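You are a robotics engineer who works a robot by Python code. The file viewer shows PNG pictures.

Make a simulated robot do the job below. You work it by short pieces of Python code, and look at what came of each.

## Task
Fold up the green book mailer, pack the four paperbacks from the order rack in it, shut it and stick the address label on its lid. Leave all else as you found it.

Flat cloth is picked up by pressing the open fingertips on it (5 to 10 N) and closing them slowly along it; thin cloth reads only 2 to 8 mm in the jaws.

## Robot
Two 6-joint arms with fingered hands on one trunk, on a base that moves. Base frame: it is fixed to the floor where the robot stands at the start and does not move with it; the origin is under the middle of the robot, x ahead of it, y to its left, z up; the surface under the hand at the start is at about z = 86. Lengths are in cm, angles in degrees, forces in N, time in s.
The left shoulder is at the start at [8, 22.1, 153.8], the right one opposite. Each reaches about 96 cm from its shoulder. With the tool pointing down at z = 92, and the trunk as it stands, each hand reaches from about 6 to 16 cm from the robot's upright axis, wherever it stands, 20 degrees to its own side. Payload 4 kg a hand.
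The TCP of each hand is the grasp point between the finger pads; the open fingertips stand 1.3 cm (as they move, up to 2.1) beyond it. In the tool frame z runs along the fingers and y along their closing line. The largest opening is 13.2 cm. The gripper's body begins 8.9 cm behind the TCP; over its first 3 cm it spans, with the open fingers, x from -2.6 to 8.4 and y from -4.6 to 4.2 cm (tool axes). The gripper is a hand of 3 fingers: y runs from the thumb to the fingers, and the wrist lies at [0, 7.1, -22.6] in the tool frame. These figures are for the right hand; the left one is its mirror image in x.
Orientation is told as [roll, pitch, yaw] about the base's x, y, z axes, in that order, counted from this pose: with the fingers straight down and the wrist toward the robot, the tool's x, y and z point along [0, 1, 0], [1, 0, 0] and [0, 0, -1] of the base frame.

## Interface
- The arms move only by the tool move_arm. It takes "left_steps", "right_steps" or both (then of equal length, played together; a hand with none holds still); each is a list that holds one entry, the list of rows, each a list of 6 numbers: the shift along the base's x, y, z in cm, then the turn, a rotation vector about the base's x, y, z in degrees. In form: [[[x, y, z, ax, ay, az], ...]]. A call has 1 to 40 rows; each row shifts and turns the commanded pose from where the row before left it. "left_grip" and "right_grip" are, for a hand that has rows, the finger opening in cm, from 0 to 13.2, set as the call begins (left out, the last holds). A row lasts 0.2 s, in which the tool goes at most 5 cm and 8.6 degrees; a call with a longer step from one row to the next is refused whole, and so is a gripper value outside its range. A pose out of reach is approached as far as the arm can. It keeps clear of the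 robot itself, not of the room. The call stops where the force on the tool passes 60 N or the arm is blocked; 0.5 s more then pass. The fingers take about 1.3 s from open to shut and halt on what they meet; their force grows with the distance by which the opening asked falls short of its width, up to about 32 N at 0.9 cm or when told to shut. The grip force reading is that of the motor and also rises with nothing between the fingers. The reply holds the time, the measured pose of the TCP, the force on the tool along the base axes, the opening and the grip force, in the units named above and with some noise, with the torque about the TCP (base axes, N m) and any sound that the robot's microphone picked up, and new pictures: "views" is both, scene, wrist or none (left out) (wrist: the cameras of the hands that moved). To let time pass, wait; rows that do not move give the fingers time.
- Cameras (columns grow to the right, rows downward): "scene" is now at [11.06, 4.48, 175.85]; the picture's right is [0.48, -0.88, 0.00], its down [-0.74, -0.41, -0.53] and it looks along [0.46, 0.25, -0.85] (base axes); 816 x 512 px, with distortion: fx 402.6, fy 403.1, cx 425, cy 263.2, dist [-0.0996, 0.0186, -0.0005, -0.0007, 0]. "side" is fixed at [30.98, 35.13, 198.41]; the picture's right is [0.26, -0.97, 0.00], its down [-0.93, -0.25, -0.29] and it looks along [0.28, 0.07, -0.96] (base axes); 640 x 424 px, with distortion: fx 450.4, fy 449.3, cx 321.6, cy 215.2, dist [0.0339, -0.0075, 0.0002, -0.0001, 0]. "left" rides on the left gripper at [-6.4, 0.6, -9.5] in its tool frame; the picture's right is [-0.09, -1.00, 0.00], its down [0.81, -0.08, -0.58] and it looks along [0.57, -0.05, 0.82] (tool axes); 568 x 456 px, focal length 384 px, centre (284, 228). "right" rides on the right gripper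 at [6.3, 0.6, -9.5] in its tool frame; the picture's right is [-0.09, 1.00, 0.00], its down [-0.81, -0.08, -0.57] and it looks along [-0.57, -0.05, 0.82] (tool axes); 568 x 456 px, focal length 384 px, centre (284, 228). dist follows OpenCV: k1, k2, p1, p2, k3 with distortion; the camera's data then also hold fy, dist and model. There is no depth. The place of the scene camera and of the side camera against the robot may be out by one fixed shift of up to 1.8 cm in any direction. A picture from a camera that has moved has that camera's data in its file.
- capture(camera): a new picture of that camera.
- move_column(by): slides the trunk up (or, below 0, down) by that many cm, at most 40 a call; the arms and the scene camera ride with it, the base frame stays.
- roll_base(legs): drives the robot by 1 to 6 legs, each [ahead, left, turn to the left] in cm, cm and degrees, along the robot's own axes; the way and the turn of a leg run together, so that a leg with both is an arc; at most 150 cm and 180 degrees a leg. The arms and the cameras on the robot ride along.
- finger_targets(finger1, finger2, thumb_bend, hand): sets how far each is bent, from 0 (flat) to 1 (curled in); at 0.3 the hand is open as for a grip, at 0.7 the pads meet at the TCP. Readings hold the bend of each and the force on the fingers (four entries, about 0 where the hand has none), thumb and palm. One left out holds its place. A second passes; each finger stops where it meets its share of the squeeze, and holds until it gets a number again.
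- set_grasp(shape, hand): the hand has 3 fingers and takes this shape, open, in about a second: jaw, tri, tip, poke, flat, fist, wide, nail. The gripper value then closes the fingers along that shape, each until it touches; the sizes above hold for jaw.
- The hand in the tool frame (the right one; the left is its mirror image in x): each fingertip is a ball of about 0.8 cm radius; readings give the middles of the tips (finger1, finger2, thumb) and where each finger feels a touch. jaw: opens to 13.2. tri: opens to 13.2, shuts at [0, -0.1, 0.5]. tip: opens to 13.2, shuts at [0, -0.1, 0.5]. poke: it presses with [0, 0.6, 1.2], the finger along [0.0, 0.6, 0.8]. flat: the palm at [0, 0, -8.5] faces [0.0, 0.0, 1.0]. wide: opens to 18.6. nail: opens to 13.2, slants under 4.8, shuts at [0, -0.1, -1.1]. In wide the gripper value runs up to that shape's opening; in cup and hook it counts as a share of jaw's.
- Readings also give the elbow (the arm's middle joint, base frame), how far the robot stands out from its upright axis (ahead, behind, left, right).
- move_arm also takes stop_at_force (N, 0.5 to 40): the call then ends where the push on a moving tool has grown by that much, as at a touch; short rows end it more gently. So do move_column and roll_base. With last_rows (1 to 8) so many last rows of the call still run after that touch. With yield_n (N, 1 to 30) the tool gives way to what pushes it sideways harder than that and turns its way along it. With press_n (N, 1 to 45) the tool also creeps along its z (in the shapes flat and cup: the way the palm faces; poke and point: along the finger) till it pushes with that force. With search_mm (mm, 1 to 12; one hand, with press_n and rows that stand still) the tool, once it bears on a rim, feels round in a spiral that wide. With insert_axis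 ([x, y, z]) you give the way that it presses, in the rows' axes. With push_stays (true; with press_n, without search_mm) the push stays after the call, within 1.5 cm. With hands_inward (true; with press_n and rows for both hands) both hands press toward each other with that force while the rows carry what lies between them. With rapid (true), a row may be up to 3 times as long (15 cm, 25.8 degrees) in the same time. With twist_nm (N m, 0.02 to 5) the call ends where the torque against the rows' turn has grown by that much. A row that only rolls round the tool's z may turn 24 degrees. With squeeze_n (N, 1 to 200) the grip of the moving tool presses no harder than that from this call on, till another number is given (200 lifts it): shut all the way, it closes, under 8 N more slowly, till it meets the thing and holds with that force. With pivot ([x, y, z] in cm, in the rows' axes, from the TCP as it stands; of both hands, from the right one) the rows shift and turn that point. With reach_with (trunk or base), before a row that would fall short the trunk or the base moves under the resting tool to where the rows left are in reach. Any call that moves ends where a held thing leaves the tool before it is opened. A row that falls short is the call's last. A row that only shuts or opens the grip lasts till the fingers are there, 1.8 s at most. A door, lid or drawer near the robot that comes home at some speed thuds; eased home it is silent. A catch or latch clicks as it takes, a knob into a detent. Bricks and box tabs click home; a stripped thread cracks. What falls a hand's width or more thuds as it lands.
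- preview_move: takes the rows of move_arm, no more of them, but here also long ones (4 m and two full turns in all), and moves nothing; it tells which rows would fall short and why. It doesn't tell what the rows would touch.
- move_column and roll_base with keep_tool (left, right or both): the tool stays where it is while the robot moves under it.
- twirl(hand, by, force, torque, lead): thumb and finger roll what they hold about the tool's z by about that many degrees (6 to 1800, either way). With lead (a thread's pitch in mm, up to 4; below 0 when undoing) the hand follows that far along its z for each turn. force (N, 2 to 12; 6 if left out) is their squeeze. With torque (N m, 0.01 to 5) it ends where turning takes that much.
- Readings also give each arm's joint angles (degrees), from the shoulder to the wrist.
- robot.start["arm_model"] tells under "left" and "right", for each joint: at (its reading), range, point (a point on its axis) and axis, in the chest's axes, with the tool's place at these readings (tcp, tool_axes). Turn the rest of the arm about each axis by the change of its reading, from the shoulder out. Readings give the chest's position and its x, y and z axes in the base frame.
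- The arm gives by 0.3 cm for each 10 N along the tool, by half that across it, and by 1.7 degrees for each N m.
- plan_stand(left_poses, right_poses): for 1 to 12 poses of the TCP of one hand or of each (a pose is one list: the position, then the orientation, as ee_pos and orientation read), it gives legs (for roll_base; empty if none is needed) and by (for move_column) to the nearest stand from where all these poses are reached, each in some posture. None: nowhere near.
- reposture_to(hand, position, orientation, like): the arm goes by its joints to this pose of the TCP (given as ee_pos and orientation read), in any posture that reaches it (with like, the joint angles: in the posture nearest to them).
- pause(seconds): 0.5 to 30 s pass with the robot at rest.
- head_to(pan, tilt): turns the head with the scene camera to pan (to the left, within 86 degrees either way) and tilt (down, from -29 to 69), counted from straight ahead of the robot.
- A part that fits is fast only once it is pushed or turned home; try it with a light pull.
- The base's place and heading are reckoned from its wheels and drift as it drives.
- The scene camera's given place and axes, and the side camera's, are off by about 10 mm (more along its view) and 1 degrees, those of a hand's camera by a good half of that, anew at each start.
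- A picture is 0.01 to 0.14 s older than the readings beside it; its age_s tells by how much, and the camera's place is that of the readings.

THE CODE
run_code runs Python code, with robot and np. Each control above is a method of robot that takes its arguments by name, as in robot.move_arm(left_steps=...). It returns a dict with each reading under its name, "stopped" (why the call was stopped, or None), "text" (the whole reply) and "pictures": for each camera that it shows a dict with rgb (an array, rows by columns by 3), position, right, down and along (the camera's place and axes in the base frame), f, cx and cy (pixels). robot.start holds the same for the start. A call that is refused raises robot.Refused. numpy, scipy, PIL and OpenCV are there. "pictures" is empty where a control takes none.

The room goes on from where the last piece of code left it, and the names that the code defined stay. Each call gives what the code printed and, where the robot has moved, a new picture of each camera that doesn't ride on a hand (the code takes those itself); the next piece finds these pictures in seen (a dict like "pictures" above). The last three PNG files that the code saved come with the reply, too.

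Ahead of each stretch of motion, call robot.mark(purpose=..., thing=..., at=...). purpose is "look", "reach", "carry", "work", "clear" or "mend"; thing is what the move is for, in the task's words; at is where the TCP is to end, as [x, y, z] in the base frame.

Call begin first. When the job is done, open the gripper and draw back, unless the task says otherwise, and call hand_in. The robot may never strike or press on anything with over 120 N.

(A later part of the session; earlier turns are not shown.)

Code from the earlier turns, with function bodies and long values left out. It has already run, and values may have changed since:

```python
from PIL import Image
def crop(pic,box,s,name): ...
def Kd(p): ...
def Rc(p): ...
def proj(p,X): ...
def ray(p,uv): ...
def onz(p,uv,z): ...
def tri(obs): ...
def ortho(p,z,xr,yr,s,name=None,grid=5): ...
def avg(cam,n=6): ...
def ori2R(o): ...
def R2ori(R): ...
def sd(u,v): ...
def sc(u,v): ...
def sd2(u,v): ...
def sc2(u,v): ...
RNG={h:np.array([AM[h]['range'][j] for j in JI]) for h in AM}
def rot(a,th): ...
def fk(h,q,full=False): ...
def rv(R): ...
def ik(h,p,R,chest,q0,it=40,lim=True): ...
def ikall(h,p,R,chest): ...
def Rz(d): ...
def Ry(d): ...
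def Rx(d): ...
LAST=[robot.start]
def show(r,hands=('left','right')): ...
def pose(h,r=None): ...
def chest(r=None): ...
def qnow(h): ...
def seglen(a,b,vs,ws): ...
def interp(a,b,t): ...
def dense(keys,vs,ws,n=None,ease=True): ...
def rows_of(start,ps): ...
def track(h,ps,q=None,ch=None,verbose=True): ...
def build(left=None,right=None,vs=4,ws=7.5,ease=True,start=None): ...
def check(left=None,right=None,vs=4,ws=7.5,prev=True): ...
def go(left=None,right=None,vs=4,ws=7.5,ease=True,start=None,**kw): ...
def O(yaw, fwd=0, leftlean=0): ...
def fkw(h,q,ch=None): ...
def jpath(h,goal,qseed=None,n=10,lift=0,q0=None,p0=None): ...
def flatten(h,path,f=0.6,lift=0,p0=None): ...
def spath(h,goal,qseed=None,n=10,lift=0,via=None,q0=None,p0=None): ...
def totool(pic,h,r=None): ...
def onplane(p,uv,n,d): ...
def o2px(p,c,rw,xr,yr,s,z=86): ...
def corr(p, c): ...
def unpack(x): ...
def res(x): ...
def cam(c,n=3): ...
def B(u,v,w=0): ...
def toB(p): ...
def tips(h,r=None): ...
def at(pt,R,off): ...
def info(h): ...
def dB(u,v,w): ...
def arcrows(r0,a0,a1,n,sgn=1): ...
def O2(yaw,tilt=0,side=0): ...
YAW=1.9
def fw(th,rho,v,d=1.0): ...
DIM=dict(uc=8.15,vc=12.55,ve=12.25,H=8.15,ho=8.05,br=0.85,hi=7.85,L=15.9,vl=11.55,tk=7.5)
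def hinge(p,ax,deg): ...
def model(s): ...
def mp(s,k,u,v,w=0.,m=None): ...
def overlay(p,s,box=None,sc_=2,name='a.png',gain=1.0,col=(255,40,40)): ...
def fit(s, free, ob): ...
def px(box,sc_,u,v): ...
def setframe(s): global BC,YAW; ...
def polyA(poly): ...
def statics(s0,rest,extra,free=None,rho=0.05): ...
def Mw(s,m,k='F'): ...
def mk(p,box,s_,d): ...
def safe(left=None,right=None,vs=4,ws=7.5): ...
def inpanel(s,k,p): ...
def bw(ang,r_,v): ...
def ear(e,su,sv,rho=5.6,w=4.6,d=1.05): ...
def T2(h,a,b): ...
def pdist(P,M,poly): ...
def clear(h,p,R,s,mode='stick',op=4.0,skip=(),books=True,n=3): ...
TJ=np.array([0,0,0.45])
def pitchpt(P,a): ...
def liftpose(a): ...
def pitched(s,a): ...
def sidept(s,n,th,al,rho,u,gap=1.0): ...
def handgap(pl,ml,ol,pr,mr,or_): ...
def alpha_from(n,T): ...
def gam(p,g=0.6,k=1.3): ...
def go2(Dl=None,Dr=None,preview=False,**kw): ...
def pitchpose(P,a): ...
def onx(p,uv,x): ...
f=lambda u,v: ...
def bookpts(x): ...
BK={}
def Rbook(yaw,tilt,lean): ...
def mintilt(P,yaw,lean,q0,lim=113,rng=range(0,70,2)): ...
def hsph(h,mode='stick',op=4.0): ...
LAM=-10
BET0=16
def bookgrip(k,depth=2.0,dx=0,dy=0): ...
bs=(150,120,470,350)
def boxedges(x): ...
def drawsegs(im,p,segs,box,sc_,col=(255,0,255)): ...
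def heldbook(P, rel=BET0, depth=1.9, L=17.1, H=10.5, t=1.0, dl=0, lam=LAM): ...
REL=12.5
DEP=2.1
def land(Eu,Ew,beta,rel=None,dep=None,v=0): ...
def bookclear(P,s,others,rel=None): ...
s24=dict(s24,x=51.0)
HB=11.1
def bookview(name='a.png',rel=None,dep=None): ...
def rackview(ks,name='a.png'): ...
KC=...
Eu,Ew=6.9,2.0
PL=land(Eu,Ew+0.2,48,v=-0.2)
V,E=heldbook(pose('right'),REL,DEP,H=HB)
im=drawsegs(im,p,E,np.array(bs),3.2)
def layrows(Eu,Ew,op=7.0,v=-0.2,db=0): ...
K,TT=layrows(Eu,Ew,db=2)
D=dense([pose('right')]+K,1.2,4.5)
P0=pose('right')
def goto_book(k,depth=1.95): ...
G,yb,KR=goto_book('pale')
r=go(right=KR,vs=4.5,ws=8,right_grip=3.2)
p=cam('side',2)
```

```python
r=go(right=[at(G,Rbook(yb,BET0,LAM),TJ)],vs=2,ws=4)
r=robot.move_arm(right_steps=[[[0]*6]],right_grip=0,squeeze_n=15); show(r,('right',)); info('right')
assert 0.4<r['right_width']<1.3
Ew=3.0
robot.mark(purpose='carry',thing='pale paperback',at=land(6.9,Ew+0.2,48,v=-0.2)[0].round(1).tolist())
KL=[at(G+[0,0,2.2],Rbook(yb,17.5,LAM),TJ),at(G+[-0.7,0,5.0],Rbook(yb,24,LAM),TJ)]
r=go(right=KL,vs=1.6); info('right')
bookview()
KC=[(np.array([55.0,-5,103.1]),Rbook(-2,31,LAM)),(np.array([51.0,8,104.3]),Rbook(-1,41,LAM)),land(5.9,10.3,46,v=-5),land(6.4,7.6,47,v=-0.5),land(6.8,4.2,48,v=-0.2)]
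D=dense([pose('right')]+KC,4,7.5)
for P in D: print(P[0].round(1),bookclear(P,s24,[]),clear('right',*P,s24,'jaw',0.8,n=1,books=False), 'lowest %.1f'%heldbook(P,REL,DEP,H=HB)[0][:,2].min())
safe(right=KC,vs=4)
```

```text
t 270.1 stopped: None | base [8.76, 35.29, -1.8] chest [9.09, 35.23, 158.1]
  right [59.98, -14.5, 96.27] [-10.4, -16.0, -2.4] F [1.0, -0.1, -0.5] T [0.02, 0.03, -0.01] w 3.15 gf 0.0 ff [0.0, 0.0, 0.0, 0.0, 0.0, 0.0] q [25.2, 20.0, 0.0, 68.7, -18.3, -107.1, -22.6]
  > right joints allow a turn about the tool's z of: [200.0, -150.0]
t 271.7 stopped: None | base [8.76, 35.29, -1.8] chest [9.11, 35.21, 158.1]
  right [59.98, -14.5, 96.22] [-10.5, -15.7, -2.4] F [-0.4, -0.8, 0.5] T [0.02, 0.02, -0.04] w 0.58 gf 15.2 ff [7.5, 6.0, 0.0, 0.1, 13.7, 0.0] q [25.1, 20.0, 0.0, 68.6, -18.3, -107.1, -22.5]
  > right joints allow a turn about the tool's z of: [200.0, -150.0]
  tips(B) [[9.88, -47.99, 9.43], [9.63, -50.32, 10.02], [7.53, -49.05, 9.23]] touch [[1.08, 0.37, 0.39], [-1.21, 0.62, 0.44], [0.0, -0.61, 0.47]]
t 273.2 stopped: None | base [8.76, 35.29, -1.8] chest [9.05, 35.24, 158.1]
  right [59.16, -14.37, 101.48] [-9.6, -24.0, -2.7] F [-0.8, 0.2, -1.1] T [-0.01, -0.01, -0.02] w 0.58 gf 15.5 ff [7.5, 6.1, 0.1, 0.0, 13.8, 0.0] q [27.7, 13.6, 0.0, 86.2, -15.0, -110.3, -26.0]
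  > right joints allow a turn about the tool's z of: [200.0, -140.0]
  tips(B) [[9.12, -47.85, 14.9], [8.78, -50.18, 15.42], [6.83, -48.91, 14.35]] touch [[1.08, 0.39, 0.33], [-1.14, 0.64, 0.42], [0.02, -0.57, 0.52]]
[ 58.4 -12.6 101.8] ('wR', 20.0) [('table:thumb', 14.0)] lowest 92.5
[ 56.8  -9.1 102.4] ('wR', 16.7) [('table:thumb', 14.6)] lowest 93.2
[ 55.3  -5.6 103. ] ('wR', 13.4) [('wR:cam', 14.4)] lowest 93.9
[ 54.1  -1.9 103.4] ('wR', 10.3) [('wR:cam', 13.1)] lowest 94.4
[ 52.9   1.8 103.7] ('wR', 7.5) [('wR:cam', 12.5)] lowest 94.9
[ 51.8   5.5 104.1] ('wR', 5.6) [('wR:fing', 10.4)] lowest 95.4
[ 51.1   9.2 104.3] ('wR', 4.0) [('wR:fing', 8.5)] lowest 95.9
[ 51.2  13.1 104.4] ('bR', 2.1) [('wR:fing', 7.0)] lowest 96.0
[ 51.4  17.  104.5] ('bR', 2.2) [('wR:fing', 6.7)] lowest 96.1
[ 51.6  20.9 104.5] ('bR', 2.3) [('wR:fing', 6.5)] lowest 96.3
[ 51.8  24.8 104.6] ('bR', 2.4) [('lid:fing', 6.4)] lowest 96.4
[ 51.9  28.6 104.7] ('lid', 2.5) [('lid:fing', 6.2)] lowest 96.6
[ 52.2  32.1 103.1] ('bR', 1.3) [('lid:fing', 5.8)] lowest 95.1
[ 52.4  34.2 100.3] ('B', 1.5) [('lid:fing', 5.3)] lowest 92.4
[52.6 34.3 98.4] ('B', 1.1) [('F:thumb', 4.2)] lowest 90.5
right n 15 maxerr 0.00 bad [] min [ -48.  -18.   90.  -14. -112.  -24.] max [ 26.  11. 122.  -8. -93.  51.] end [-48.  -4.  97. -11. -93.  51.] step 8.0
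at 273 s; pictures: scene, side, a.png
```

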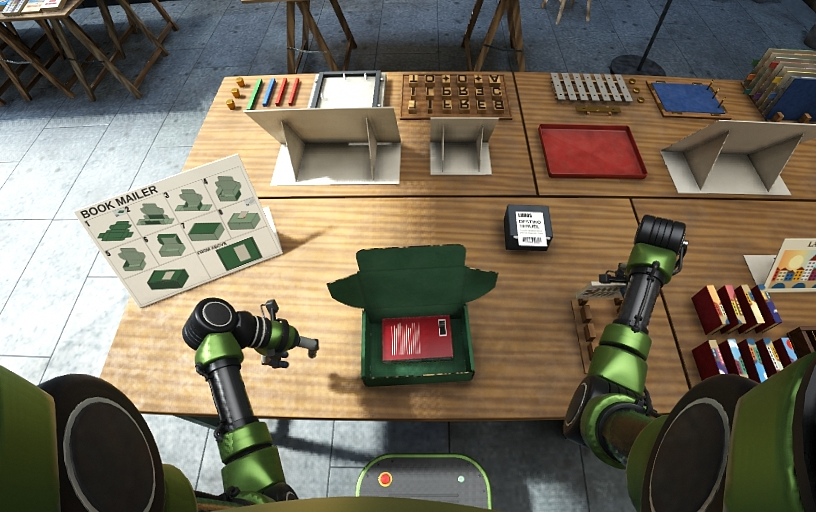

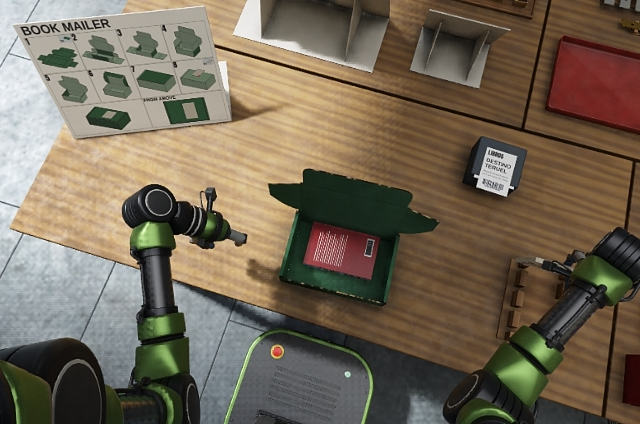

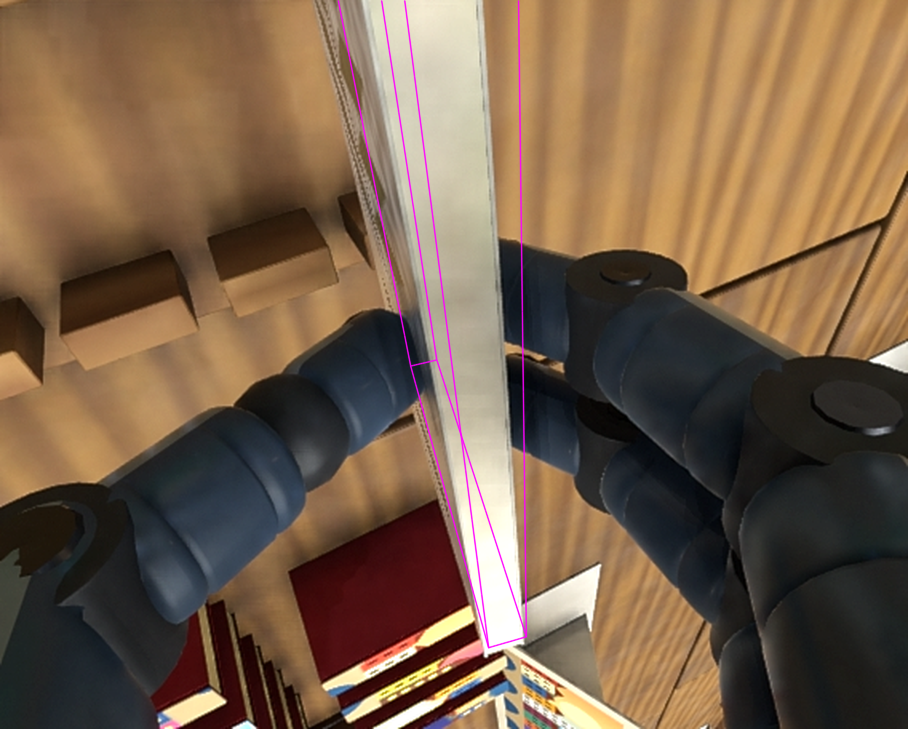

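```python
Eu,Ew=6.9,3.0
PL=land(Eu,Ew+0.2,48,v=-0.2)
P0=pose('right')
D=dense([P0]+KC,4,7.5)+dense([KC[-1],PL],0.6,7.5,ease=False)
go2(None,D,preview=True)
r=go2(None,D); info('right')
p=cam('side',2); V,E=heldbook(pose('right'),REL,DEP,H=HB)
im=overlay(p,s24,bs,3.2,None,1.5); im=drawsegs(im,p,E,np.array(bs),3.2); Image.fromarray(im).save('b.png')
K,TT=layrows(Eu,Ew,db=4)
D=dense([pose('right')]+K,1.2,4.5)
for i,P in enumerate(D): print(toB(P[0]).round(1),clear('right',*P,s24,'jaw',min(7,0.7+i*1.5),n=2,books=False))
_=track('right',D)
```

```text
right n 17 maxerr 0.00 bad [] min [ -48.  -18.   90.  -14. -112.  -24.] max [ 26.  11. 122.  -8. -92.  52.] end [-48.  -4.  95. -11. -92.  52.] step 8.0
t 277.8 stopped: None | base [8.76, 35.29, -1.8] chest [8.87, 35.48, 158.07]
  right [52.74, 34.03, 97.33] [-10.3, -48.2, 0.6] F [-0.3, 0.6, -0.8] T [0.01, 0.07, 0.0] w 0.56 gf 15.1 ff [7.4, 6.1, 0.0, 0.0, 14.1, 0.1] q [-47.4, -4.4, 0.0, 95.7, -11.0, -91.4, 51.5]
  > right joints allow a turn about the tool's z of: [100.0, -230.0]
  tips(B) [[3.03, 0.64, 11.2], [2.74, -1.66, 11.71], [1.34, -0.5, 9.89]] touch [[1.08, 0.44, 0.46], [-1.24, 0.68, 0.37], [-0.02, -0.57, 0.5]]
[ 1.9 -0.4 10.9] [('F:thumb', 3.7), ('lid:fing', 4.8)]
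[ 1.9 -0.2 10.6] [('F:thumb', 3.5), ('lid:fing', 4.2)]
[ 1.8 -0.1 10.3] [('F:thumb', 3.3), ('lid:fing', 3.6)]
[ 1.3 -0.1  9.9] [('F:thumb', 2.9), ('lid:fing', 3.3)]
[ 0.8 -0.1  9.6] [('F:thumb', 2.3), ('lid:fing', 3.1)]
[ 0.2 -0.1  9.6] [('F:thumb', 2.0), ('lid:fing', 3.3)]
[-0.1 -0.1 10.1] [('F:thumb', 2.1), ('lid:fing', 3.5)]
right n 7 maxerr 0.02 bad [] min [ -46.   -3.   88.   -9. -113.   43.] max [-39.   6.  95.   5. -93.  50.] end [ -39.    6.   88.    5. -113.   43.] step 4.0
at 278 s; pictures: scene, side, b.png
```

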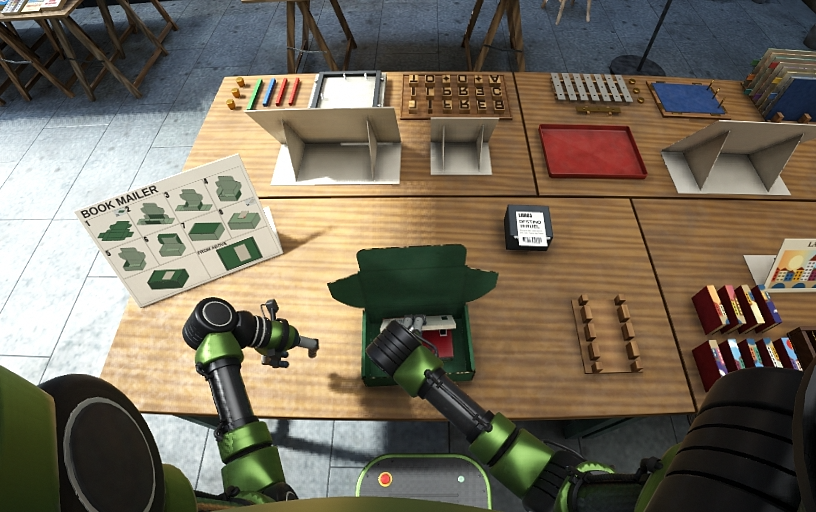

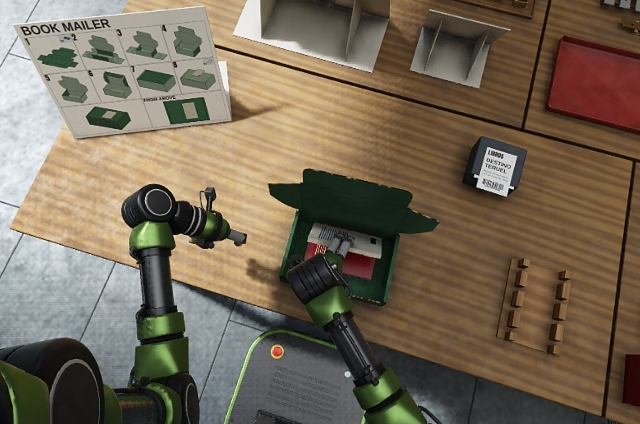

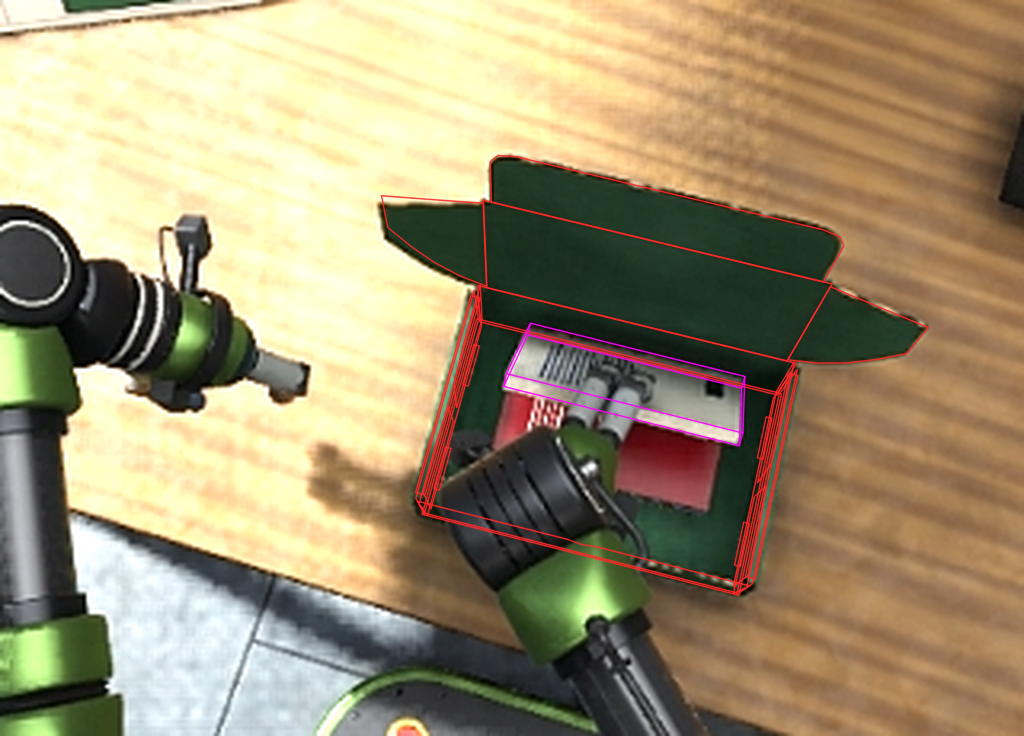

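```python
P0=pose('right')
K,TT=layrows(Eu,Ew,db=4,v=-0.4)
robot.mark(purpose='clear',thing='pale paperback',at=K[-1][0].round(1).tolist())
r=go2(None,[P0]+dense([P0]+K,1.1,4.3),right_grip=7.0,views='wrist'); info('right')
p=cam('side',2); overlay(p,s24,bs,3.2,'b.png',1.5)
Image.fromarray(r['pictures']['right']['rgb']).save('a.png')
```

```text
t 281.2 stopped: None | base [8.76, 35.29, -1.8] chest [8.9, 35.49, 158.07]
  right [50.84, 34.28, 96.53] [-9.9, -21.9, 0.3] F [0.0, 0.0, -0.9] T [-0.01, 0.0, 0.0] w 6.9 gf 0.1 ff [0.0, 0.0, 0.1, 0.0, 0.0, 0.0] q [-39.5, 5.0, 0.0, 89.1, 5.1, -113.3, 43.1]
  > right joints allow a turn about the tool's z of: [130.0, 0.0]
  tips(B) [[4.17, 0.91, 11.23], [4.05, -1.43, 11.56], [-4.07, -0.26, 8.24]] touch None
at 281 s; pictures: scene, side, b.png, a.png
```

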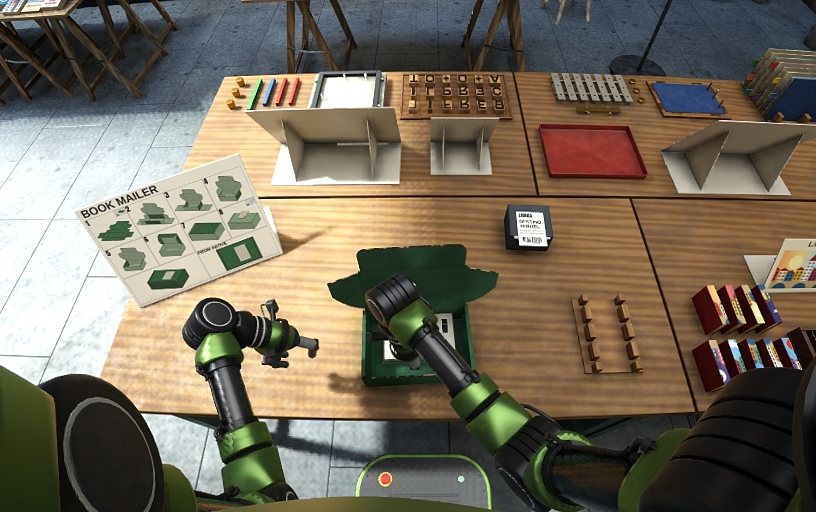

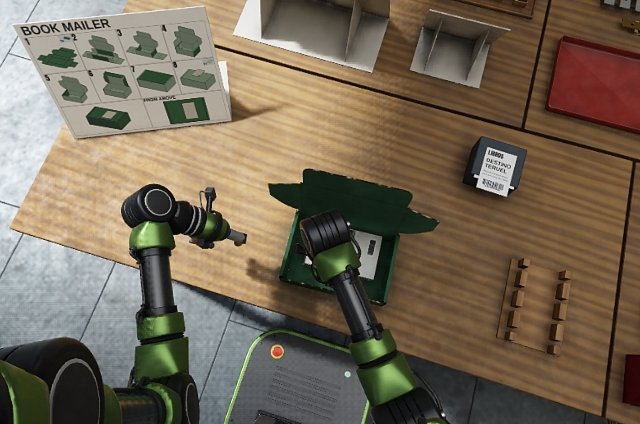

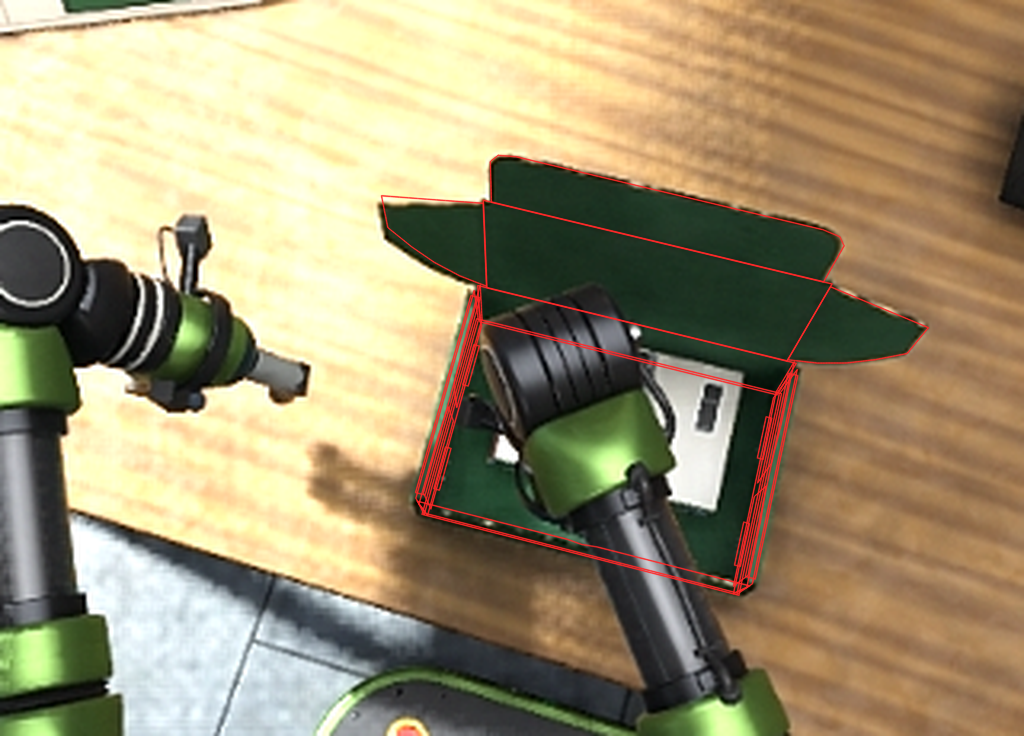

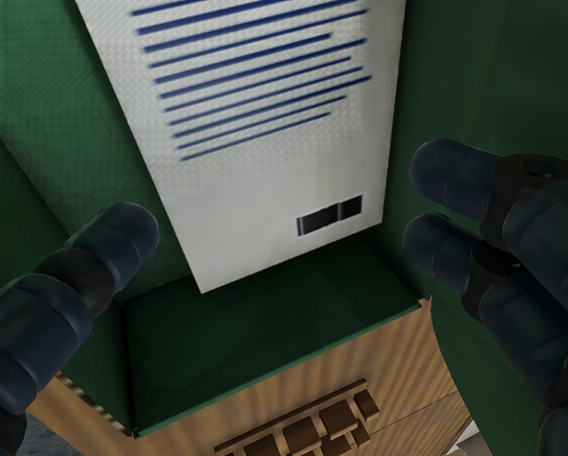

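```python
p=cam('side',6)
im=Image.fromarray(np.clip(p['rgb'],0,255).astype(np.uint8)).crop((10,0,240,145)).resize((230*6,145*6),Image.LANCZOS); im.save('a.png')
p=cam('scene',6)
im=Image.fromarray(np.clip(p['rgb'],0,255).astype(np.uint8)).crop((70,150,290,312)).resize((220*6,162*6),Image.LANCZOS); im.save('b.png')
```

```text
at 281 s; pictures: a.png, b.png
```

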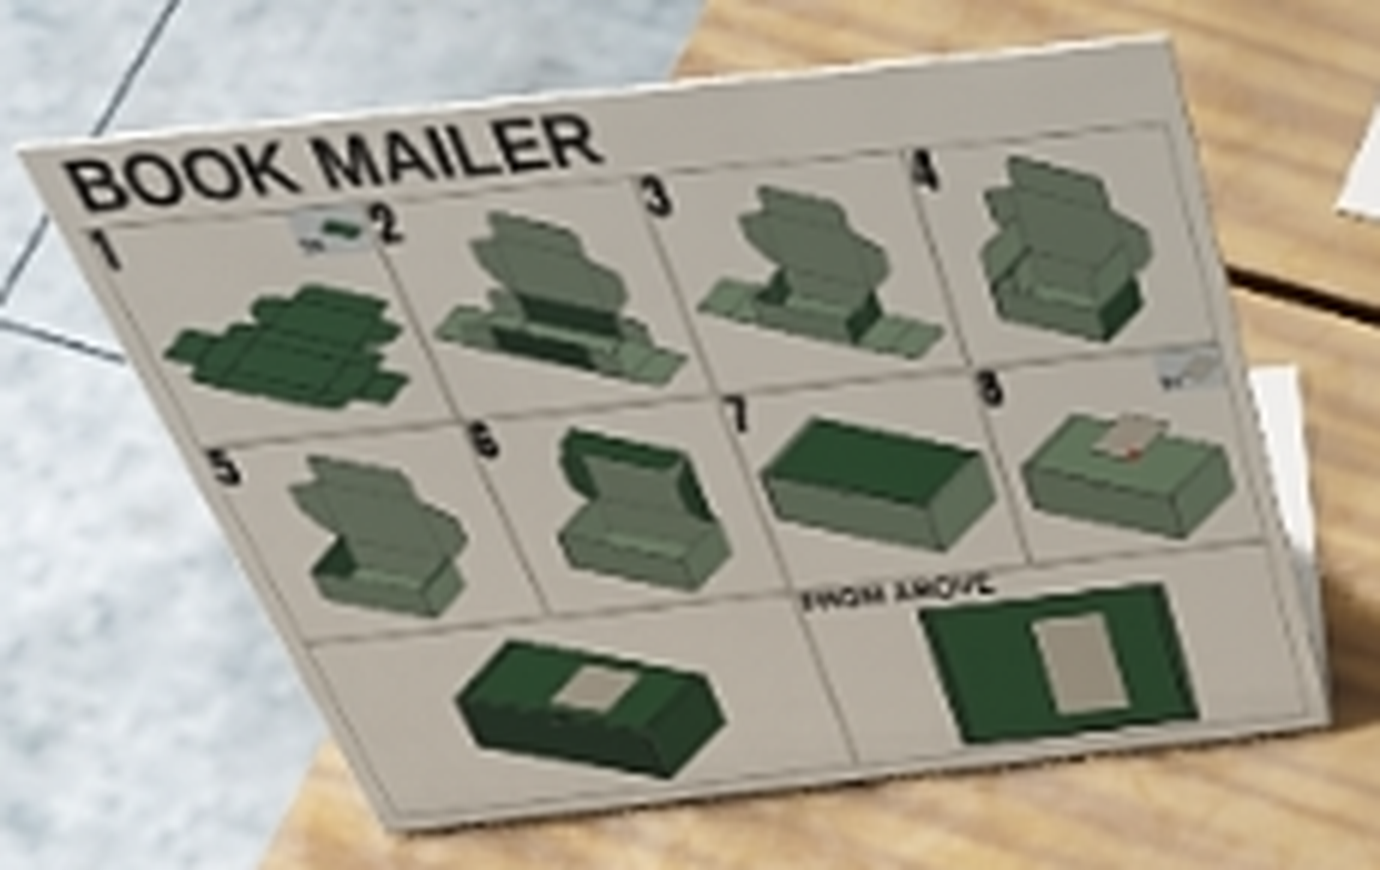

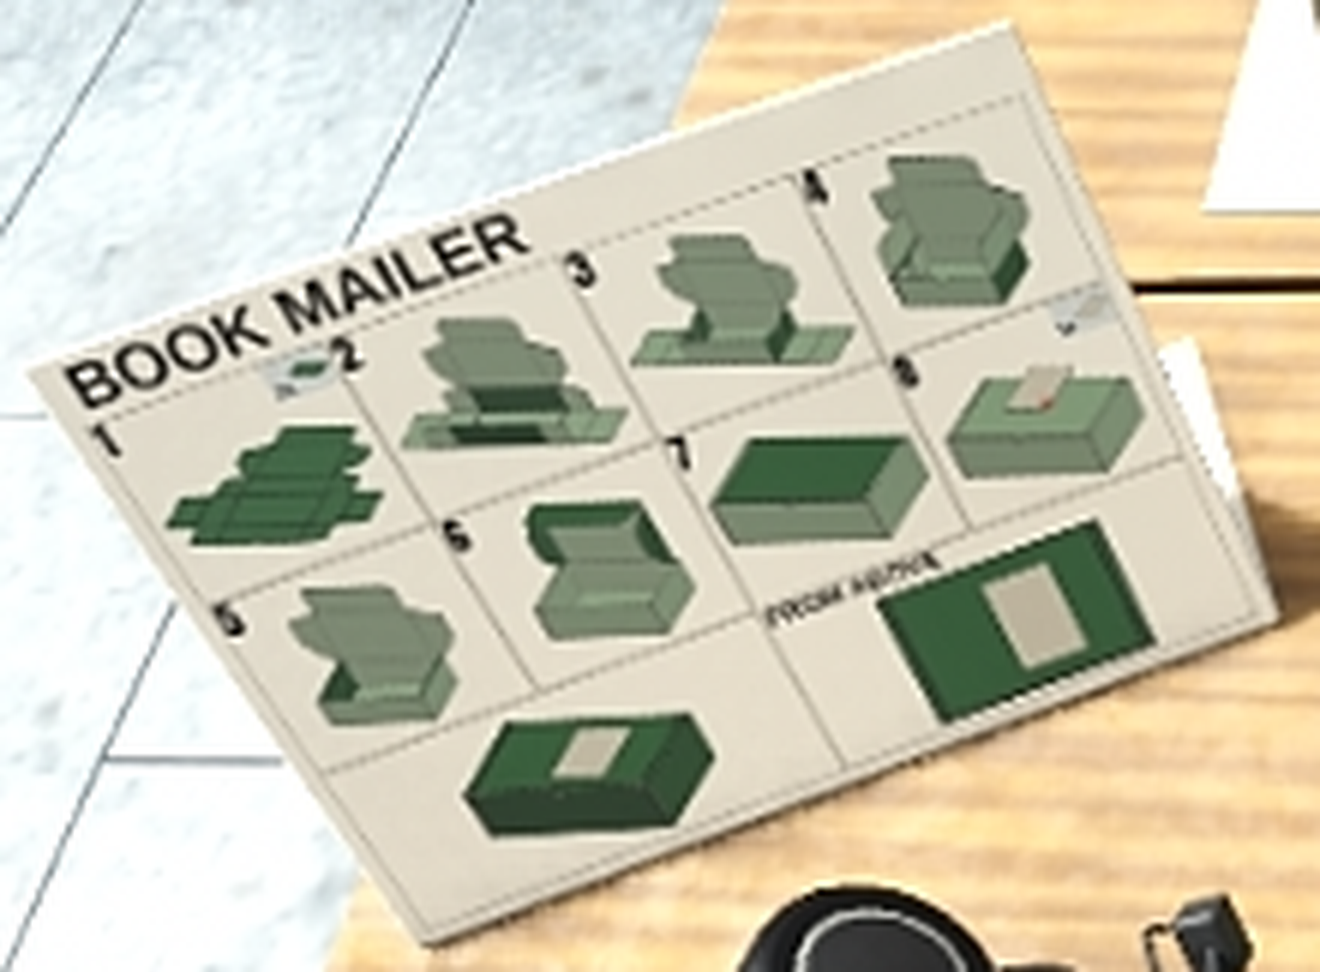

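```python
print(DIM, RNG['right'].tolist(), RNG['left'].tolist())
print(LAST[0]['stands out'], LAST[0]['trunk travel left (down, up)'])
U1=DIM['uc']+DIM['H']; U2=U1+DIM['L']; VL=DIM['vl']
def st(phi=None,w=None,t=None,base=None,**k):
    s=dict(base or s24)
    if phi is not None: s['lid']=180-s['B']-phi
    if w is not None: s['wL']=s['wR']=w
    if t is not None: s['tuck']=t
    s.update(k); return s
def wingpose(h,s,a,ss,gam,dl=0,flip=False):
    n='wR' if h=='right' else 'wL'; sg=-1 if h=='right' else 1
    M=model(s)[n][0]; p=(M@np.array([U1+a,sg*(VL+ss),-0.15,1]))[:3]
    ea=M[:3,0]; es=sg*M[:3,1]; nw=M[:3,2]
    g=np.radians(gam); z=-(np.cos(g)*es+np.sin(g)*ea); y=nw if flip else -nw
    R=np.c_[np.cross(y,z),y,z]@Rx(dl)
    return at(p,R,TJ)
ch=chest()
for flip in (False,True):
  for gam in (20,35,50,65):
    for h in ('right',):
        out=[]
        for phi,w in ((94,0),(94,45),(85,98),(47,98)):
            P=wingpose(h,st(phi,w),11,5.5,gam,0,flip)
            out.append([q.round().astype(int).tolist() for q in ikall(h,*P,ch)])
        print(flip,gam,h)
        for o in out: print('    ',o)
```

```text
{'uc': 8.15, 'vc': 12.55, 've': 12.25, 'H': 8.15, 'ho': 8.2, 'br': 0.72, 'hi': 7.85, 'L': 15.9, 'vl': 11.55, 'tk': 7.5} [[-107.0, 107.0], [-66.0, 124.0], [2.0, 147.0], [-164.0, 164.0], [-115.0, 115.0], [-172.0, 172.0]] [[-107.0, 107.0], [-66.0, 124.0], [2.0, 147.0], [-164.0, 164.0], [-115.0, 115.0], [-172.0, 172.0]]
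[47.7, 29.0, 42.5, 32.1] [-83.5, 0.5]
False 20 right
     []
     [[22, -5, 90, 72, -111, 7]]
     [[-26, -30, 104, -63, 11, 161], [-26, -30, 104, 117, -11, -19]]
     [[-33, -8, 39, -4, 80, 82]]
False 35 right
     []
     [[18, -3, 98, 64, -113, 22], [18, -3, 98, -116, 113, -158]]
     [[-22, -30, 114, -136, 23, -118], [-22, -30, 114, 44, -23, 63]]
     [[-36, -22, 66, -1, 55, 90]]
False 50 right
     []
     []
     [[-18, -26, 119, -146, 44, -98], [-18, -26, 119, 34, -44, 82]]
     [[-33, -29, 84, -8, 33, 105]]
False 65 right
     []
     []
     [[-13, -19, 120, 33, -65, 93], [-13, -19, 120, -147, 65, -87]]
     [[-27, -34, 98, -49, 18, 153], [-27, -34, 98, 131, -18, -27]]
True 20 right
     [[22, 8, 76, -107, 72, -12], [22, 8, 76, 73, -72, 168]]
     [[9, -24, 108, 47, -20, -154], [9, -24, 108, -133, 20, 26]]
     [[-53, -16, 95, -76, -97, 3]]
     [[-62, 8, 24, -82, -111, 77], [-62, 8, 24, 98, 111, -103]]
True 35 right
     [[18, 5, 87, -122, 71, -7]]
     [[3, -22, 115, 9, -34, -124]]
     [[-49, -16, 104, -67, -97, -15], [-49, -16, 104, 113, 97, 165]]
     [[-65, -8, 60, -80, -106, 48], [-65, -8, 60, 100, 106, -132]]
True 50 right
     [[12, 4, 97, -138, 71, -2]]
     [[-3, -17, 118, -8, -52, -117]]
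     [[-43, -13, 110, -57, -101, -34], [-43, -13, 110, 123, 101, 146]]
     [[-64, -16, 79, -74, -101, 29], [-64, -16, 79, 106, 101, -151]]
True 65 right
     [[5, 3, 103, -155, 71, 1]]
     [[-10, -10, 117, -19, -70, -119], [-10, -10, 117, 161, 70, 61]]
     [[-37, -7, 111, -50, -107, -50], [-37, -7, 111, 130, 107, 129]]
     [[-60, -20, 93, -66, -96, 10], [-60, -20, 93, 114, 96, -170]]
at 281 s; pictures: none, as the robot has not moved
```

```python
def wingpath(h,a,ss,g0,g1,d0,d1,phi1=45,w1=98,w0=0,phi0=94,phim=80,n1=12,n2=8,base=None):
    S=[];P=[]
    for i in range(n1+1):
        f=i/n1; s=st(phi0+(phim-phi0)*f**2,w0+(w1-w0)*f,base=base); S.append(s); P.append(wingpose(h,s,a,ss,g0,d0+(d1-d0)*f))
    for i in range(1,n2+1):
        f=i/n2; s=st(phim+(phi1-phim)*f,w1,base=base); S.append(s); P.append(wingpose(h,s,a,ss,g0+(g1-g0)*f,d1))
    return S,P
P=wingpose('right',st(94,0),11,5.5,40,20); print('dl=+20 tool z',P[1][:,2].round(2))
for g0,g1 in ((30,30),(40,40),(50,50),(30,50),(40,60),(60,60)):
  for d0,d1 in ((-20,20),(20,-20),(25,-25)):
    S,P=wingpath('right',11,5.5,g0,g1,d0,d1)
    for q0 in ikall('right',*P[0],ch):
        if q0[4]>0: continue
        Q,E=track('right',P,q0,ch,False)
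        print((g0,g1,d0,d1),'err %.1f'%max(E),'start',Q[0].round(),'mid',Q[12].round(),'end',Q[-1].round(),'step',np.abs(np.diff(Q,axis=0)).max().round(),'minbend',np.abs(Q[:,4]).min().round())
```

```text
dl=+20 tool z [-0.39  0.72 -0.58]
at 281 s; pictures: none, as the robot has not moved
```

```python
def ikfree(h,P,q0):
    q,e=ik(h,P[0],P[1],ch,q0,60,lim=False); return q.round().astype(int).tolist(),round(e,1)
for gam in (0,15,30,45,60):
    for dl in (-15,-25,-35,-45):
        P=wingpose('right',st(94,0),11,5.5,gam,dl)
        print(gam,dl,ikfree('right',P,[22,-5,90,72,-111,7]))
print(fk('right',[0,0,90,0,0,0])[1].round(2), fk('right',[0,0,90,0,0,0])[3].round(2))
```

```text
0 -15 ([21, 39, 9, 54, -125, -50], 0.9)
0 -25 ([22, 22, 40, 69, -125, -30], 0.0)
0 -35 ([24, 13, 55, 77, -119, -22], 0.0)
0 -45 ([24, 5, 66, 82, -111, -17], 0.0)
15 -15 ([20, 24, 49, 57, -130, -25], 0.0)
15 -25 ([21, 15, 62, 64, -124, -18], 0.0)
15 -35 ([22, 8, 72, 68, -117, -14], 0.0)
15 -45 ([23, 1, 80, 71, -108, -12], 0.0)
30 -15 ([17, 19, 66, 51, -131, -14], 0.0)
30 -25 ([18, 12, 76, 54, -124, -10], 0.0)
30 -35 ([19, 5, 84, 57, -116, -9], 0.0)
30 -45 ([20, -1, 91, 58, -106, -8], 0.0)
45 -15 ([12, 17, 78, 41, -132, -6], 0.0)
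45 -25 ([14, 10, 87, 43, -124, -5], 0.0)
45 -35 ([14, 4, 94, 44, -116, -4], 0.0)
45 -45 ([15, -3, 100, 45, -105, -4], 0.0)
60 -15 ([7, 16, 86, 30, -133, -1], 0.0)
60 -25 ([7, 9, 95, 31, -125, 0], 0.0)
60 -35 ([8, 3, 101, 31, -116, 0], 0.0)
60 -45 ([8, -4, 107, 31, -105, -1], 0.0)
[[-0.   -0.64  0.76]
 [ 1.   -0.   -0.  ]
 [ 0.    0.76  0.64]] [[ 0.  0. -1.]
 [ 0. -1. -0.]
 [ 0. -1. -0.]
 [ 1.  0.  0.]
 [ 0. -1. -0.]
 [ 1.  0.  0.]]
at 281 s; pictures: none, as the robot has not moved
```

```python
def wingpath(h,a,ss,g0,g1,d0,d1,phi1=45,w1=98,w0=0,phi0=94,phim=80,n1=12,n2=8,base=None,wd=25):
    S=[];P=[]
    for i in range(n1+1):
        f=i/n1; w=w0+(w1-w0)*f; s=st(phi0+(phim-phi0)*f**1.5,w,base=base); S.append(s)
        P.append(wingpose(h,s,a,ss,g0,np.interp(w,[wd,w1],[d0,d1])))
    for i in range(1,n2+1):
        f=i/n2; s=st(phim+(phi1-phim)*f,w1,base=base); S.append(s); P.append(wingpose(h,s,a,ss,g0+(g1-g0)*f,d1))
    return S,P
for g0,g1 in ((35,35),(45,45),(55,55),(65,65),(75,75)):
  for d0,d1 in ((-40,0),(-40,15),(-40,25)):
    S,P=wingpath('right',11.2,5.3,g0,g1,d0,d1)
    q0,e=ik('right',*P[0],ch,[15,-3,100,45,-105,-4],60)
    Q,E=track('right',P,q0,ch,False)
    print((g0,g1,d0,d1),'err %.1f'%max(E),'start',Q[0].round(),'mid',Q[12].round(),'end',Q[-1].round(),'step',np.abs(np.diff(Q,axis=0)).max().round(),'minbend',np.abs(Q[:,4]).min().round(),
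          'tuck', [clear('right',*P[-1],st(45,98,t),'jaw',0.3,skip=[k for k in model(s24) if k!='tuck'],books=False,n=1)[0] for t in (30,60,85,103)])
```

```text
(35, 35, -40, 0) err 7.7 start [  18.    1.   92.   54. -111.   -6.] mid [-24. -31. 111.  60. -15.  44.] end [-36. -20.  62. 164. -59. -91.] step 44.0 minbend 11.0 tuck [('table:wrist', 2.4), ('table:wrist', 2.4), ('tuck:thumb', 1.4), ('tuck:thumb', -0.2)]
(35, 35, -40, 15) err 0.0 start [  18.    1.   92.   54. -111.   -6.] mid [ -3. -30. 108.  83. -49.  17.] end [ -3. -20.  62. 128. -72. -62.] step 11.0 minbend 48.0 tuck [('table:wrist', 2.3), ('table:wrist', 2.3), ('tuck:thumb', 1.6), ('tuck:thumb', -0.1)]
(35, 35, -40, 25) err 0.0 start [  18.    1.   92.   54. -111.   -6.] mid [  8. -27. 104.  85. -69.  13.] end [ 12. -17.  61. 108. -86. -54.] step 10.0 minbend 69.0 tuck [('table:wrist', 2.4), ('table:wrist', 2.4), ('tuck:thumb', 1.8), ('tuck:thumb', 0.1)]
(45, 45, -40, 0) err 6.4 start [  14.    0.   98.   45. -111.   -4.] mid [-21. -30. 116.  41. -29.  69.] end [-36. -26.  75. 164. -44. -84.] step 39.0 minbend 12.0 tuck [('tuck:cam', 3.0), ('tuck:cam', 2.6), ('tuck:thumb', 0.6), ('tuck:thumb', -0.8)]
(45, 45, -40, 15) err 0.0 start [  14.    0.   98.   45. -111.   -4.] mid [ -2. -29. 112.  72. -53.  36.] end [ -1. -25.  74. 121. -65. -46.] step 11.0 minbend 50.0 tuck [('tuck:cam', 4.0), ('tuck:cam', 3.5), ('tuck:thumb', 0.6), ('tuck:thumb', -0.7)]
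(45, 45, -40, 25) err 0.0 start [  14.    0.   98.   45. -111.   -4.] mid [  8. -25. 108.  79. -71.  29.] end [ 13. -21.  72. 103. -82. -39.] step 9.0 minbend 71.0 tuck [('tuck:cam', 4.9), ('tuck:thumb', 3.6), ('tuck:thumb', 0.9), ('tuck:thumb', -0.5)]
(55, 55, -40, 0) err 1.5 start [  10.   -0.  103.   36. -111.   -1.] mid [-17. -27. 119.  36. -43.  81.] end [-32. -31.  87. 164. -30. -69.] step 35.0 minbend 13.0 tuck [('tuck:cam', 1.3), ('tuck:thumb', 2.0), ('tuck:thumb', -0.3), ('tuck:thumb', -1.0)]
(55, 55, -40, 15) err 0.0 start [  10.   -0.  103.   36. -111.   -1.] mid [ -1. -26. 115.  64. -60.  53.] end [  1. -29.  84. 112. -60. -28.] step 11.0 minbend 52.0 tuck [('tuck:cam', 2.8), ('tuck:thumb', 2.3), ('tuck:thumb', -0.4), ('tuck:thumb', -1.1)]
(55, 55, -40, 25) err 0.0 start [  10.   -0.  103.   36. -111.   -1.] mid [  8. -23. 110.  74. -74.  44.] end [ 14. -25.  80.  98. -80. -23.] step 9.0 minbend 73.0 tuck [('tuck:cam', 4.1), ('tuck:thumb', 2.4), ('tuck:thumb', -0.1), ('tuck:thumb', -0.8)]
(65, 65, -40, 0) err 0.0 start [   5.   -1.  106.   26. -111.    2.] mid [-14. -23. 121.  34. -57.  89.] end [-27. -33.  96. 140. -19. -37.] step 31.0 minbend 16.0 tuck [('tuck:cam', 0.2), ('tuck:thumb', 0.7), ('tuck:thumb', -0.9), ('tuck:thumb', -0.8)]
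(65, 65, -40, 15) err 0.0 start [   5.   -1.  106.   26. -111.    2.] mid [ -0. -22. 117.  59. -69.  67.] end [  2. -31.  92. 101. -58. -10.] step 11.0 minbend 55.0 tuck [('tuck:cam', 2.3), ('tuck:thumb', 0.9), ('tuck:thumb', -1.2), ('tuck:thumb', -1.0)]
(65, 65, -40, 25) err 0.0 start [   5.   -1.  106.   26. -111.    2.] mid [  8. -20. 111.  70. -79.  58.] end [ 15. -26.  88.  92. -79.  -8.] step 10.0 minbend 75.0 tuck [('tuck:cam', 3.7), ('tuck:thumb', 1.1), ('tuck:thumb', -0.9), ('tuck:thumb', -0.7)]
(75, 75, -40, 0) err 0.0 start [  -1.   -1.  108.   16. -112.    4.] mid [-12. -17. 120.  35. -70.  96.] end [-22. -34. 104.  92. -20.  16.] step 23.0 minbend 20.0 tuck [('tuck:cam', 0.7), ('tuck:thumb', -0.5), ('tuck:thumb', -1.0), ('tuck:thumb', -0.7)]
(75, 75, -40, 15) err 0.0 start [  -1.   -1.  108.   16. -112.    4.] mid [  0. -17. 116.  56. -77.  79.] end [  4. -31.  99.  90. -58.   9.] step 10.0 minbend 58.0 tuck [('tuck:palm', 2.0), ('tuck:thumb', -0.5), ('tuck:thumb', -0.9), ('tuck:thumb', -0.9)]
(75, 75, -40, 25) err 0.0 start [  -1.   -1.  108.   16. -112.    4.] mid [  7. -16. 111.  68. -84.  71.] end [ 15. -27.  93.  87. -78.   8.] step 10.0 minbend 77.0 tuck [('tuck:palm', 3.0), ('tuck:thumb', -0.0), ('tuck:thumb', -1.0), ('tuck:thumb', -0.8)]
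at 281 s; pictures: none, as the robot has not moved
```

```python
def tuckpose(s,d,v,tilt,op=6.0,yaw=0,lean=0,gap=0.0):
    c=mp(s,'tuck',U2+d,v,-0.3-0.8-gap); TF=np.array([0,op/2+0.83,0.48])
    return at(c,Rbook(YAW+yaw,tilt,lean),TF)
SW=st(45,98); SW['wR']=90
PLw=wingpose('left',st(45,98),11.2,5.3,42,18)
print('left ik',ik('left',*PLw,ch,[1,-25,74,-121,-65,46]))
for tilt0,tilt1 in ((50,55),(55,65),(60,70),(65,65)):
    P=[];S=[]
    for phi,t in ((45,0),(45,20),(45,40),(45,60),(45,80),(38,92),(32,103),(27,104)):
        s=dict(SW); s['lid']=180-s['B']-phi; s['tuck']=t; S.append(s)
        P.append(tuckpose(s,np.interp(t,[0,104],[6.0,5.3]),-2.5,np.interp(t,[0,80],[tilt0,tilt1])))
    q0,e=ik('right',*P[0],ch,qnow('right'),60); Q,E=track('right',P,q0,ch,False)
    print(tilt0,tilt1,'err',np.round(E,1))
    for p_,s,q in zip(P,S,Q): print('   ',toB(p_[0]).round(1),q.round(),clear('right',*p_,s,'jaw',6.0,books=False,n=3),handgap(PLw,'jaw',0.3,p_,'jaw',6.0))
```

```text
left ik (array([  -5.74,  124.  ,    2.  , -138.18, -115.  ,   86.04]), 128.81360546132973)
50 55 err [0. 0. 0. 0. 0. 0. 0. 0.]
    [-8.9 -2.5 21.5] [ -56.  -22.  128.   -8. -100.   52.] [('tuck:fing', -0.1), ('lid:fing', 5.2), ('wR:fing', 9.3)] (10.1, 'thumb', 'thumb')
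    [-10.2  -2.5  19.9] [-60. -24. 126.  -9. -96.  56.] [('tuck:fing', -0.0), ('lid:fing', 5.1), ('F:thumb', 8.5)] (9.6, 'thumb', 'thumb')
    [-10.9  -2.5  17.9] [-62. -25. 123. -11. -92.  59.] [('tuck:fing', -0.0), ('lid:fing', 4.9), ('F:thumb', 7.0)] (9.2, 'thumb', 'thumb')
    [-10.8  -2.5  15.9] [-63. -26. 120. -12. -87.  60.] [('tuck:fing', -0.0), ('lid:fing', 4.7), ('F:thumb', 5.3)] (8.7, 'cam', 'cam')
    [-10.1  -2.5  14. ] [-63. -25. 116. -13. -83.  60.] [('tuck:fing', -0.0), ('F:thumb', 3.4), ('lid:fing', 4.6)] (7.6, 'palm', 'cam')
    [-10.3  -2.5  11.1] [-63. -25. 111. -13. -79.  62.] [('tuck:fing', -0.0), ('F:thumb', 2.7), ('lid:fing', 4.0)] (5.7, 'palm', 'cam')
    [-10.   -2.5   8.8] [-62. -24. 106. -13. -75.  62.] [('tuck:fing', -0.0), ('F:thumb', 2.5), ('lid:fing', 3.2)] (4.4, 'palm', 'cam')
    [-10.2  -2.5   7.4] [-63. -23. 103. -13. -73.  63.] [('tuck:fing', -0.0), ('F:fing', 1.5), ('lid:fing', 2.9)] (4.0, 'palm', 'cam')
55 65 err [0. 0. 0. 0. 0. 0. 0. 0.]
    [-8.7 -2.5 21.3] [-59. -24. 127. -12. -95.  55.] [('tuck:fing', -0.1), ('lid:fing', 5.2), ('F:thumb', 9.2)] (9.8, 'thumb', 'thumb')
    [-9.9 -2.5 19.6] [-64. -26. 124. -15. -90.  60.] [('tuck:fing', -0.0), ('lid:fing', 5.1), ('F:thumb', 7.8)] (9.3, 'thumb', 'thumb')
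    [-10.5  -2.5  17.6] [-67. -27. 121. -18. -85.  65.] [('tuck:fing', -0.0), ('lid:fing', 4.9), ('F:thumb', 6.1)] (8.9, 'thumb', 'thumb')
    [-10.4  -2.5  15.5] [-69. -27. 116. -21. -80.  68.] [('tuck:fing', -0.0), ('F:thumb', 4.2), ('lid:fing', 4.7)] (8.2, 'palm', 'cam')
    [-9.6 -2.5 13.6] [-69. -26. 111. -23. -75.  70.] [('tuck:fing', -0.0), ('F:thumb', 2.1), ('lid:fing', 4.6)] (6.4, 'palm', 'cam')
    [-9.8 -2.5 10.7] [-69. -25. 105. -24. -71.  72.] [('tuck:fing', -0.0), ('F:thumb', 1.6), ('lid:fing', 4.4)] (4.9, 'palm', 'cam')
    [-9.4 -2.5  8.4] [-68. -24. 101. -24. -68.  73.] [('tuck:fing', -0.0), ('F:thumb', 1.3), ('lid:fing', 3.6)] (4.0, 'palm', 'cam')
    [-9.6 -2.5  7. ] [-69. -23.  98. -25. -66.  75.] [('tuck:fing', -0.0), ('F:fing', 1.5), ('table:thumb', 2.3)] (3.9, 'palm', 'cam')
60 70 err [0. 0. 0. 0. 0. 0. 0. 0.]
    [-8.4 -2.5 21.1] [-62. -25. 125. -17. -90.  58.] [('tuck:fing', -0.1), ('lid:fing', 5.2), ('F:thumb', 8.8)] (9.6, 'thumb', 'thumb')
    [-9.6 -2.5 19.4] [-67. -27. 122. -20. -85.  64.] [('tuck:fing', -0.0), ('lid:fing', 5.1), ('F:thumb', 7.3)] (9.0, 'thumb', 'thumb')
    [-10.2  -2.5  17.4] [-70. -28. 118. -23. -81.  69.] [('tuck:fing', -0.0), ('lid:fing', 4.9), ('F:thumb', 5.6)] (8.6, 'thumb', 'thumb')
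    [-10.1  -2.5  15.3] [-72. -27. 113. -26. -77.  73.] [('tuck:fing', -0.0), ('F:thumb', 3.6), ('lid:fing', 4.7)] (7.6, 'palm', 'cam')
    [-9.3 -2.5 13.4] [-71. -26. 108. -29. -72.  75.] [('tuck:fing', -0.0), ('F:thumb', 1.5), ('lid:fing', 4.6)] (5.9, 'palm', 'cam')
    [-9.5 -2.5 10.5] [-72. -25. 102. -30. -68.  78.] [('tuck:fing', -0.0), ('F:thumb', 1.0), ('lid:fing', 4.5)] (4.6, 'palm', 'cam')
    [-9.2 -2.5  8.3] [-71. -24.  97. -31. -65.  79.] [('tuck:fing', -0.0), ('F:thumb', 0.7), ('table:thumb', 3.2)] (3.9, 'palm', 'cam')
    [-9.3 -2.5  6.8] [-71. -23.  94. -31. -63.  81.] [('tuck:fing', -0.0), ('F:thumb', 1.0), ('table:thumb', 1.8)] (3.9, 'palm', 'cam')
65 65 err [0. 0. 0. 0. 0. 0. 0. 0.]
    [-8.1 -2.5 20.9] [-65. -26. 123. -22. -85.  62.] [('tuck:fing', -0.1), ('lid:fing', 5.2), ('F:thumb', 8.4)] (9.4, 'thumb', 'thumb')
    [-9.5 -2.5 19.3] [-68. -27. 121. -23. -83.  66.] [('tuck:fing', -0.1), ('lid:fing', 5.1), ('F:thumb', 7.1)] (8.9, 'thumb', 'thumb')
    [-10.2  -2.5  17.4] [-70. -28. 118. -23. -81.  69.] [('tuck:fing', -0.0), ('lid:fing', 4.9), ('F:thumb', 5.6)] (8.6, 'thumb', 'thumb')
    [-10.2  -2.5  15.4] [-70. -27. 115. -23. -78.  70.] [('tuck:fing', -0.0), ('F:thumb', 3.9), ('lid:fing', 4.7)] (7.9, 'palm', 'cam')
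    [-9.6 -2.5 13.6] [-69. -26. 111. -23. -75.  70.] [('tuck:fing', -0.0), ('F:thumb', 2.1), ('lid:fing', 4.6)] (6.4, 'palm', 'cam')
    [-9.8 -2.5 10.7] [-69. -25. 105. -24. -71.  72.] [('tuck:fing', -0.0), ('F:thumb', 1.6), ('lid:fing', 4.4)] (4.9, 'palm', 'cam')
    [-9.4 -2.5  8.4] [-68. -24. 101. -24. -68.  73.] [('tuck:fing', -0.0), ('F:thumb', 1.3), ('lid:fing', 3.6)] (4.0, 'palm', 'cam')
    [-9.6 -2.5  7. ] [-69. -23.  98. -25. -66.  75.] [('tuck:fing', -0.0), ('F:fing', 1.5), ('table:thumb', 2.3)] (3.9, 'palm', 'cam')
at 281 s; pictures: none, as the robot has not moved
```

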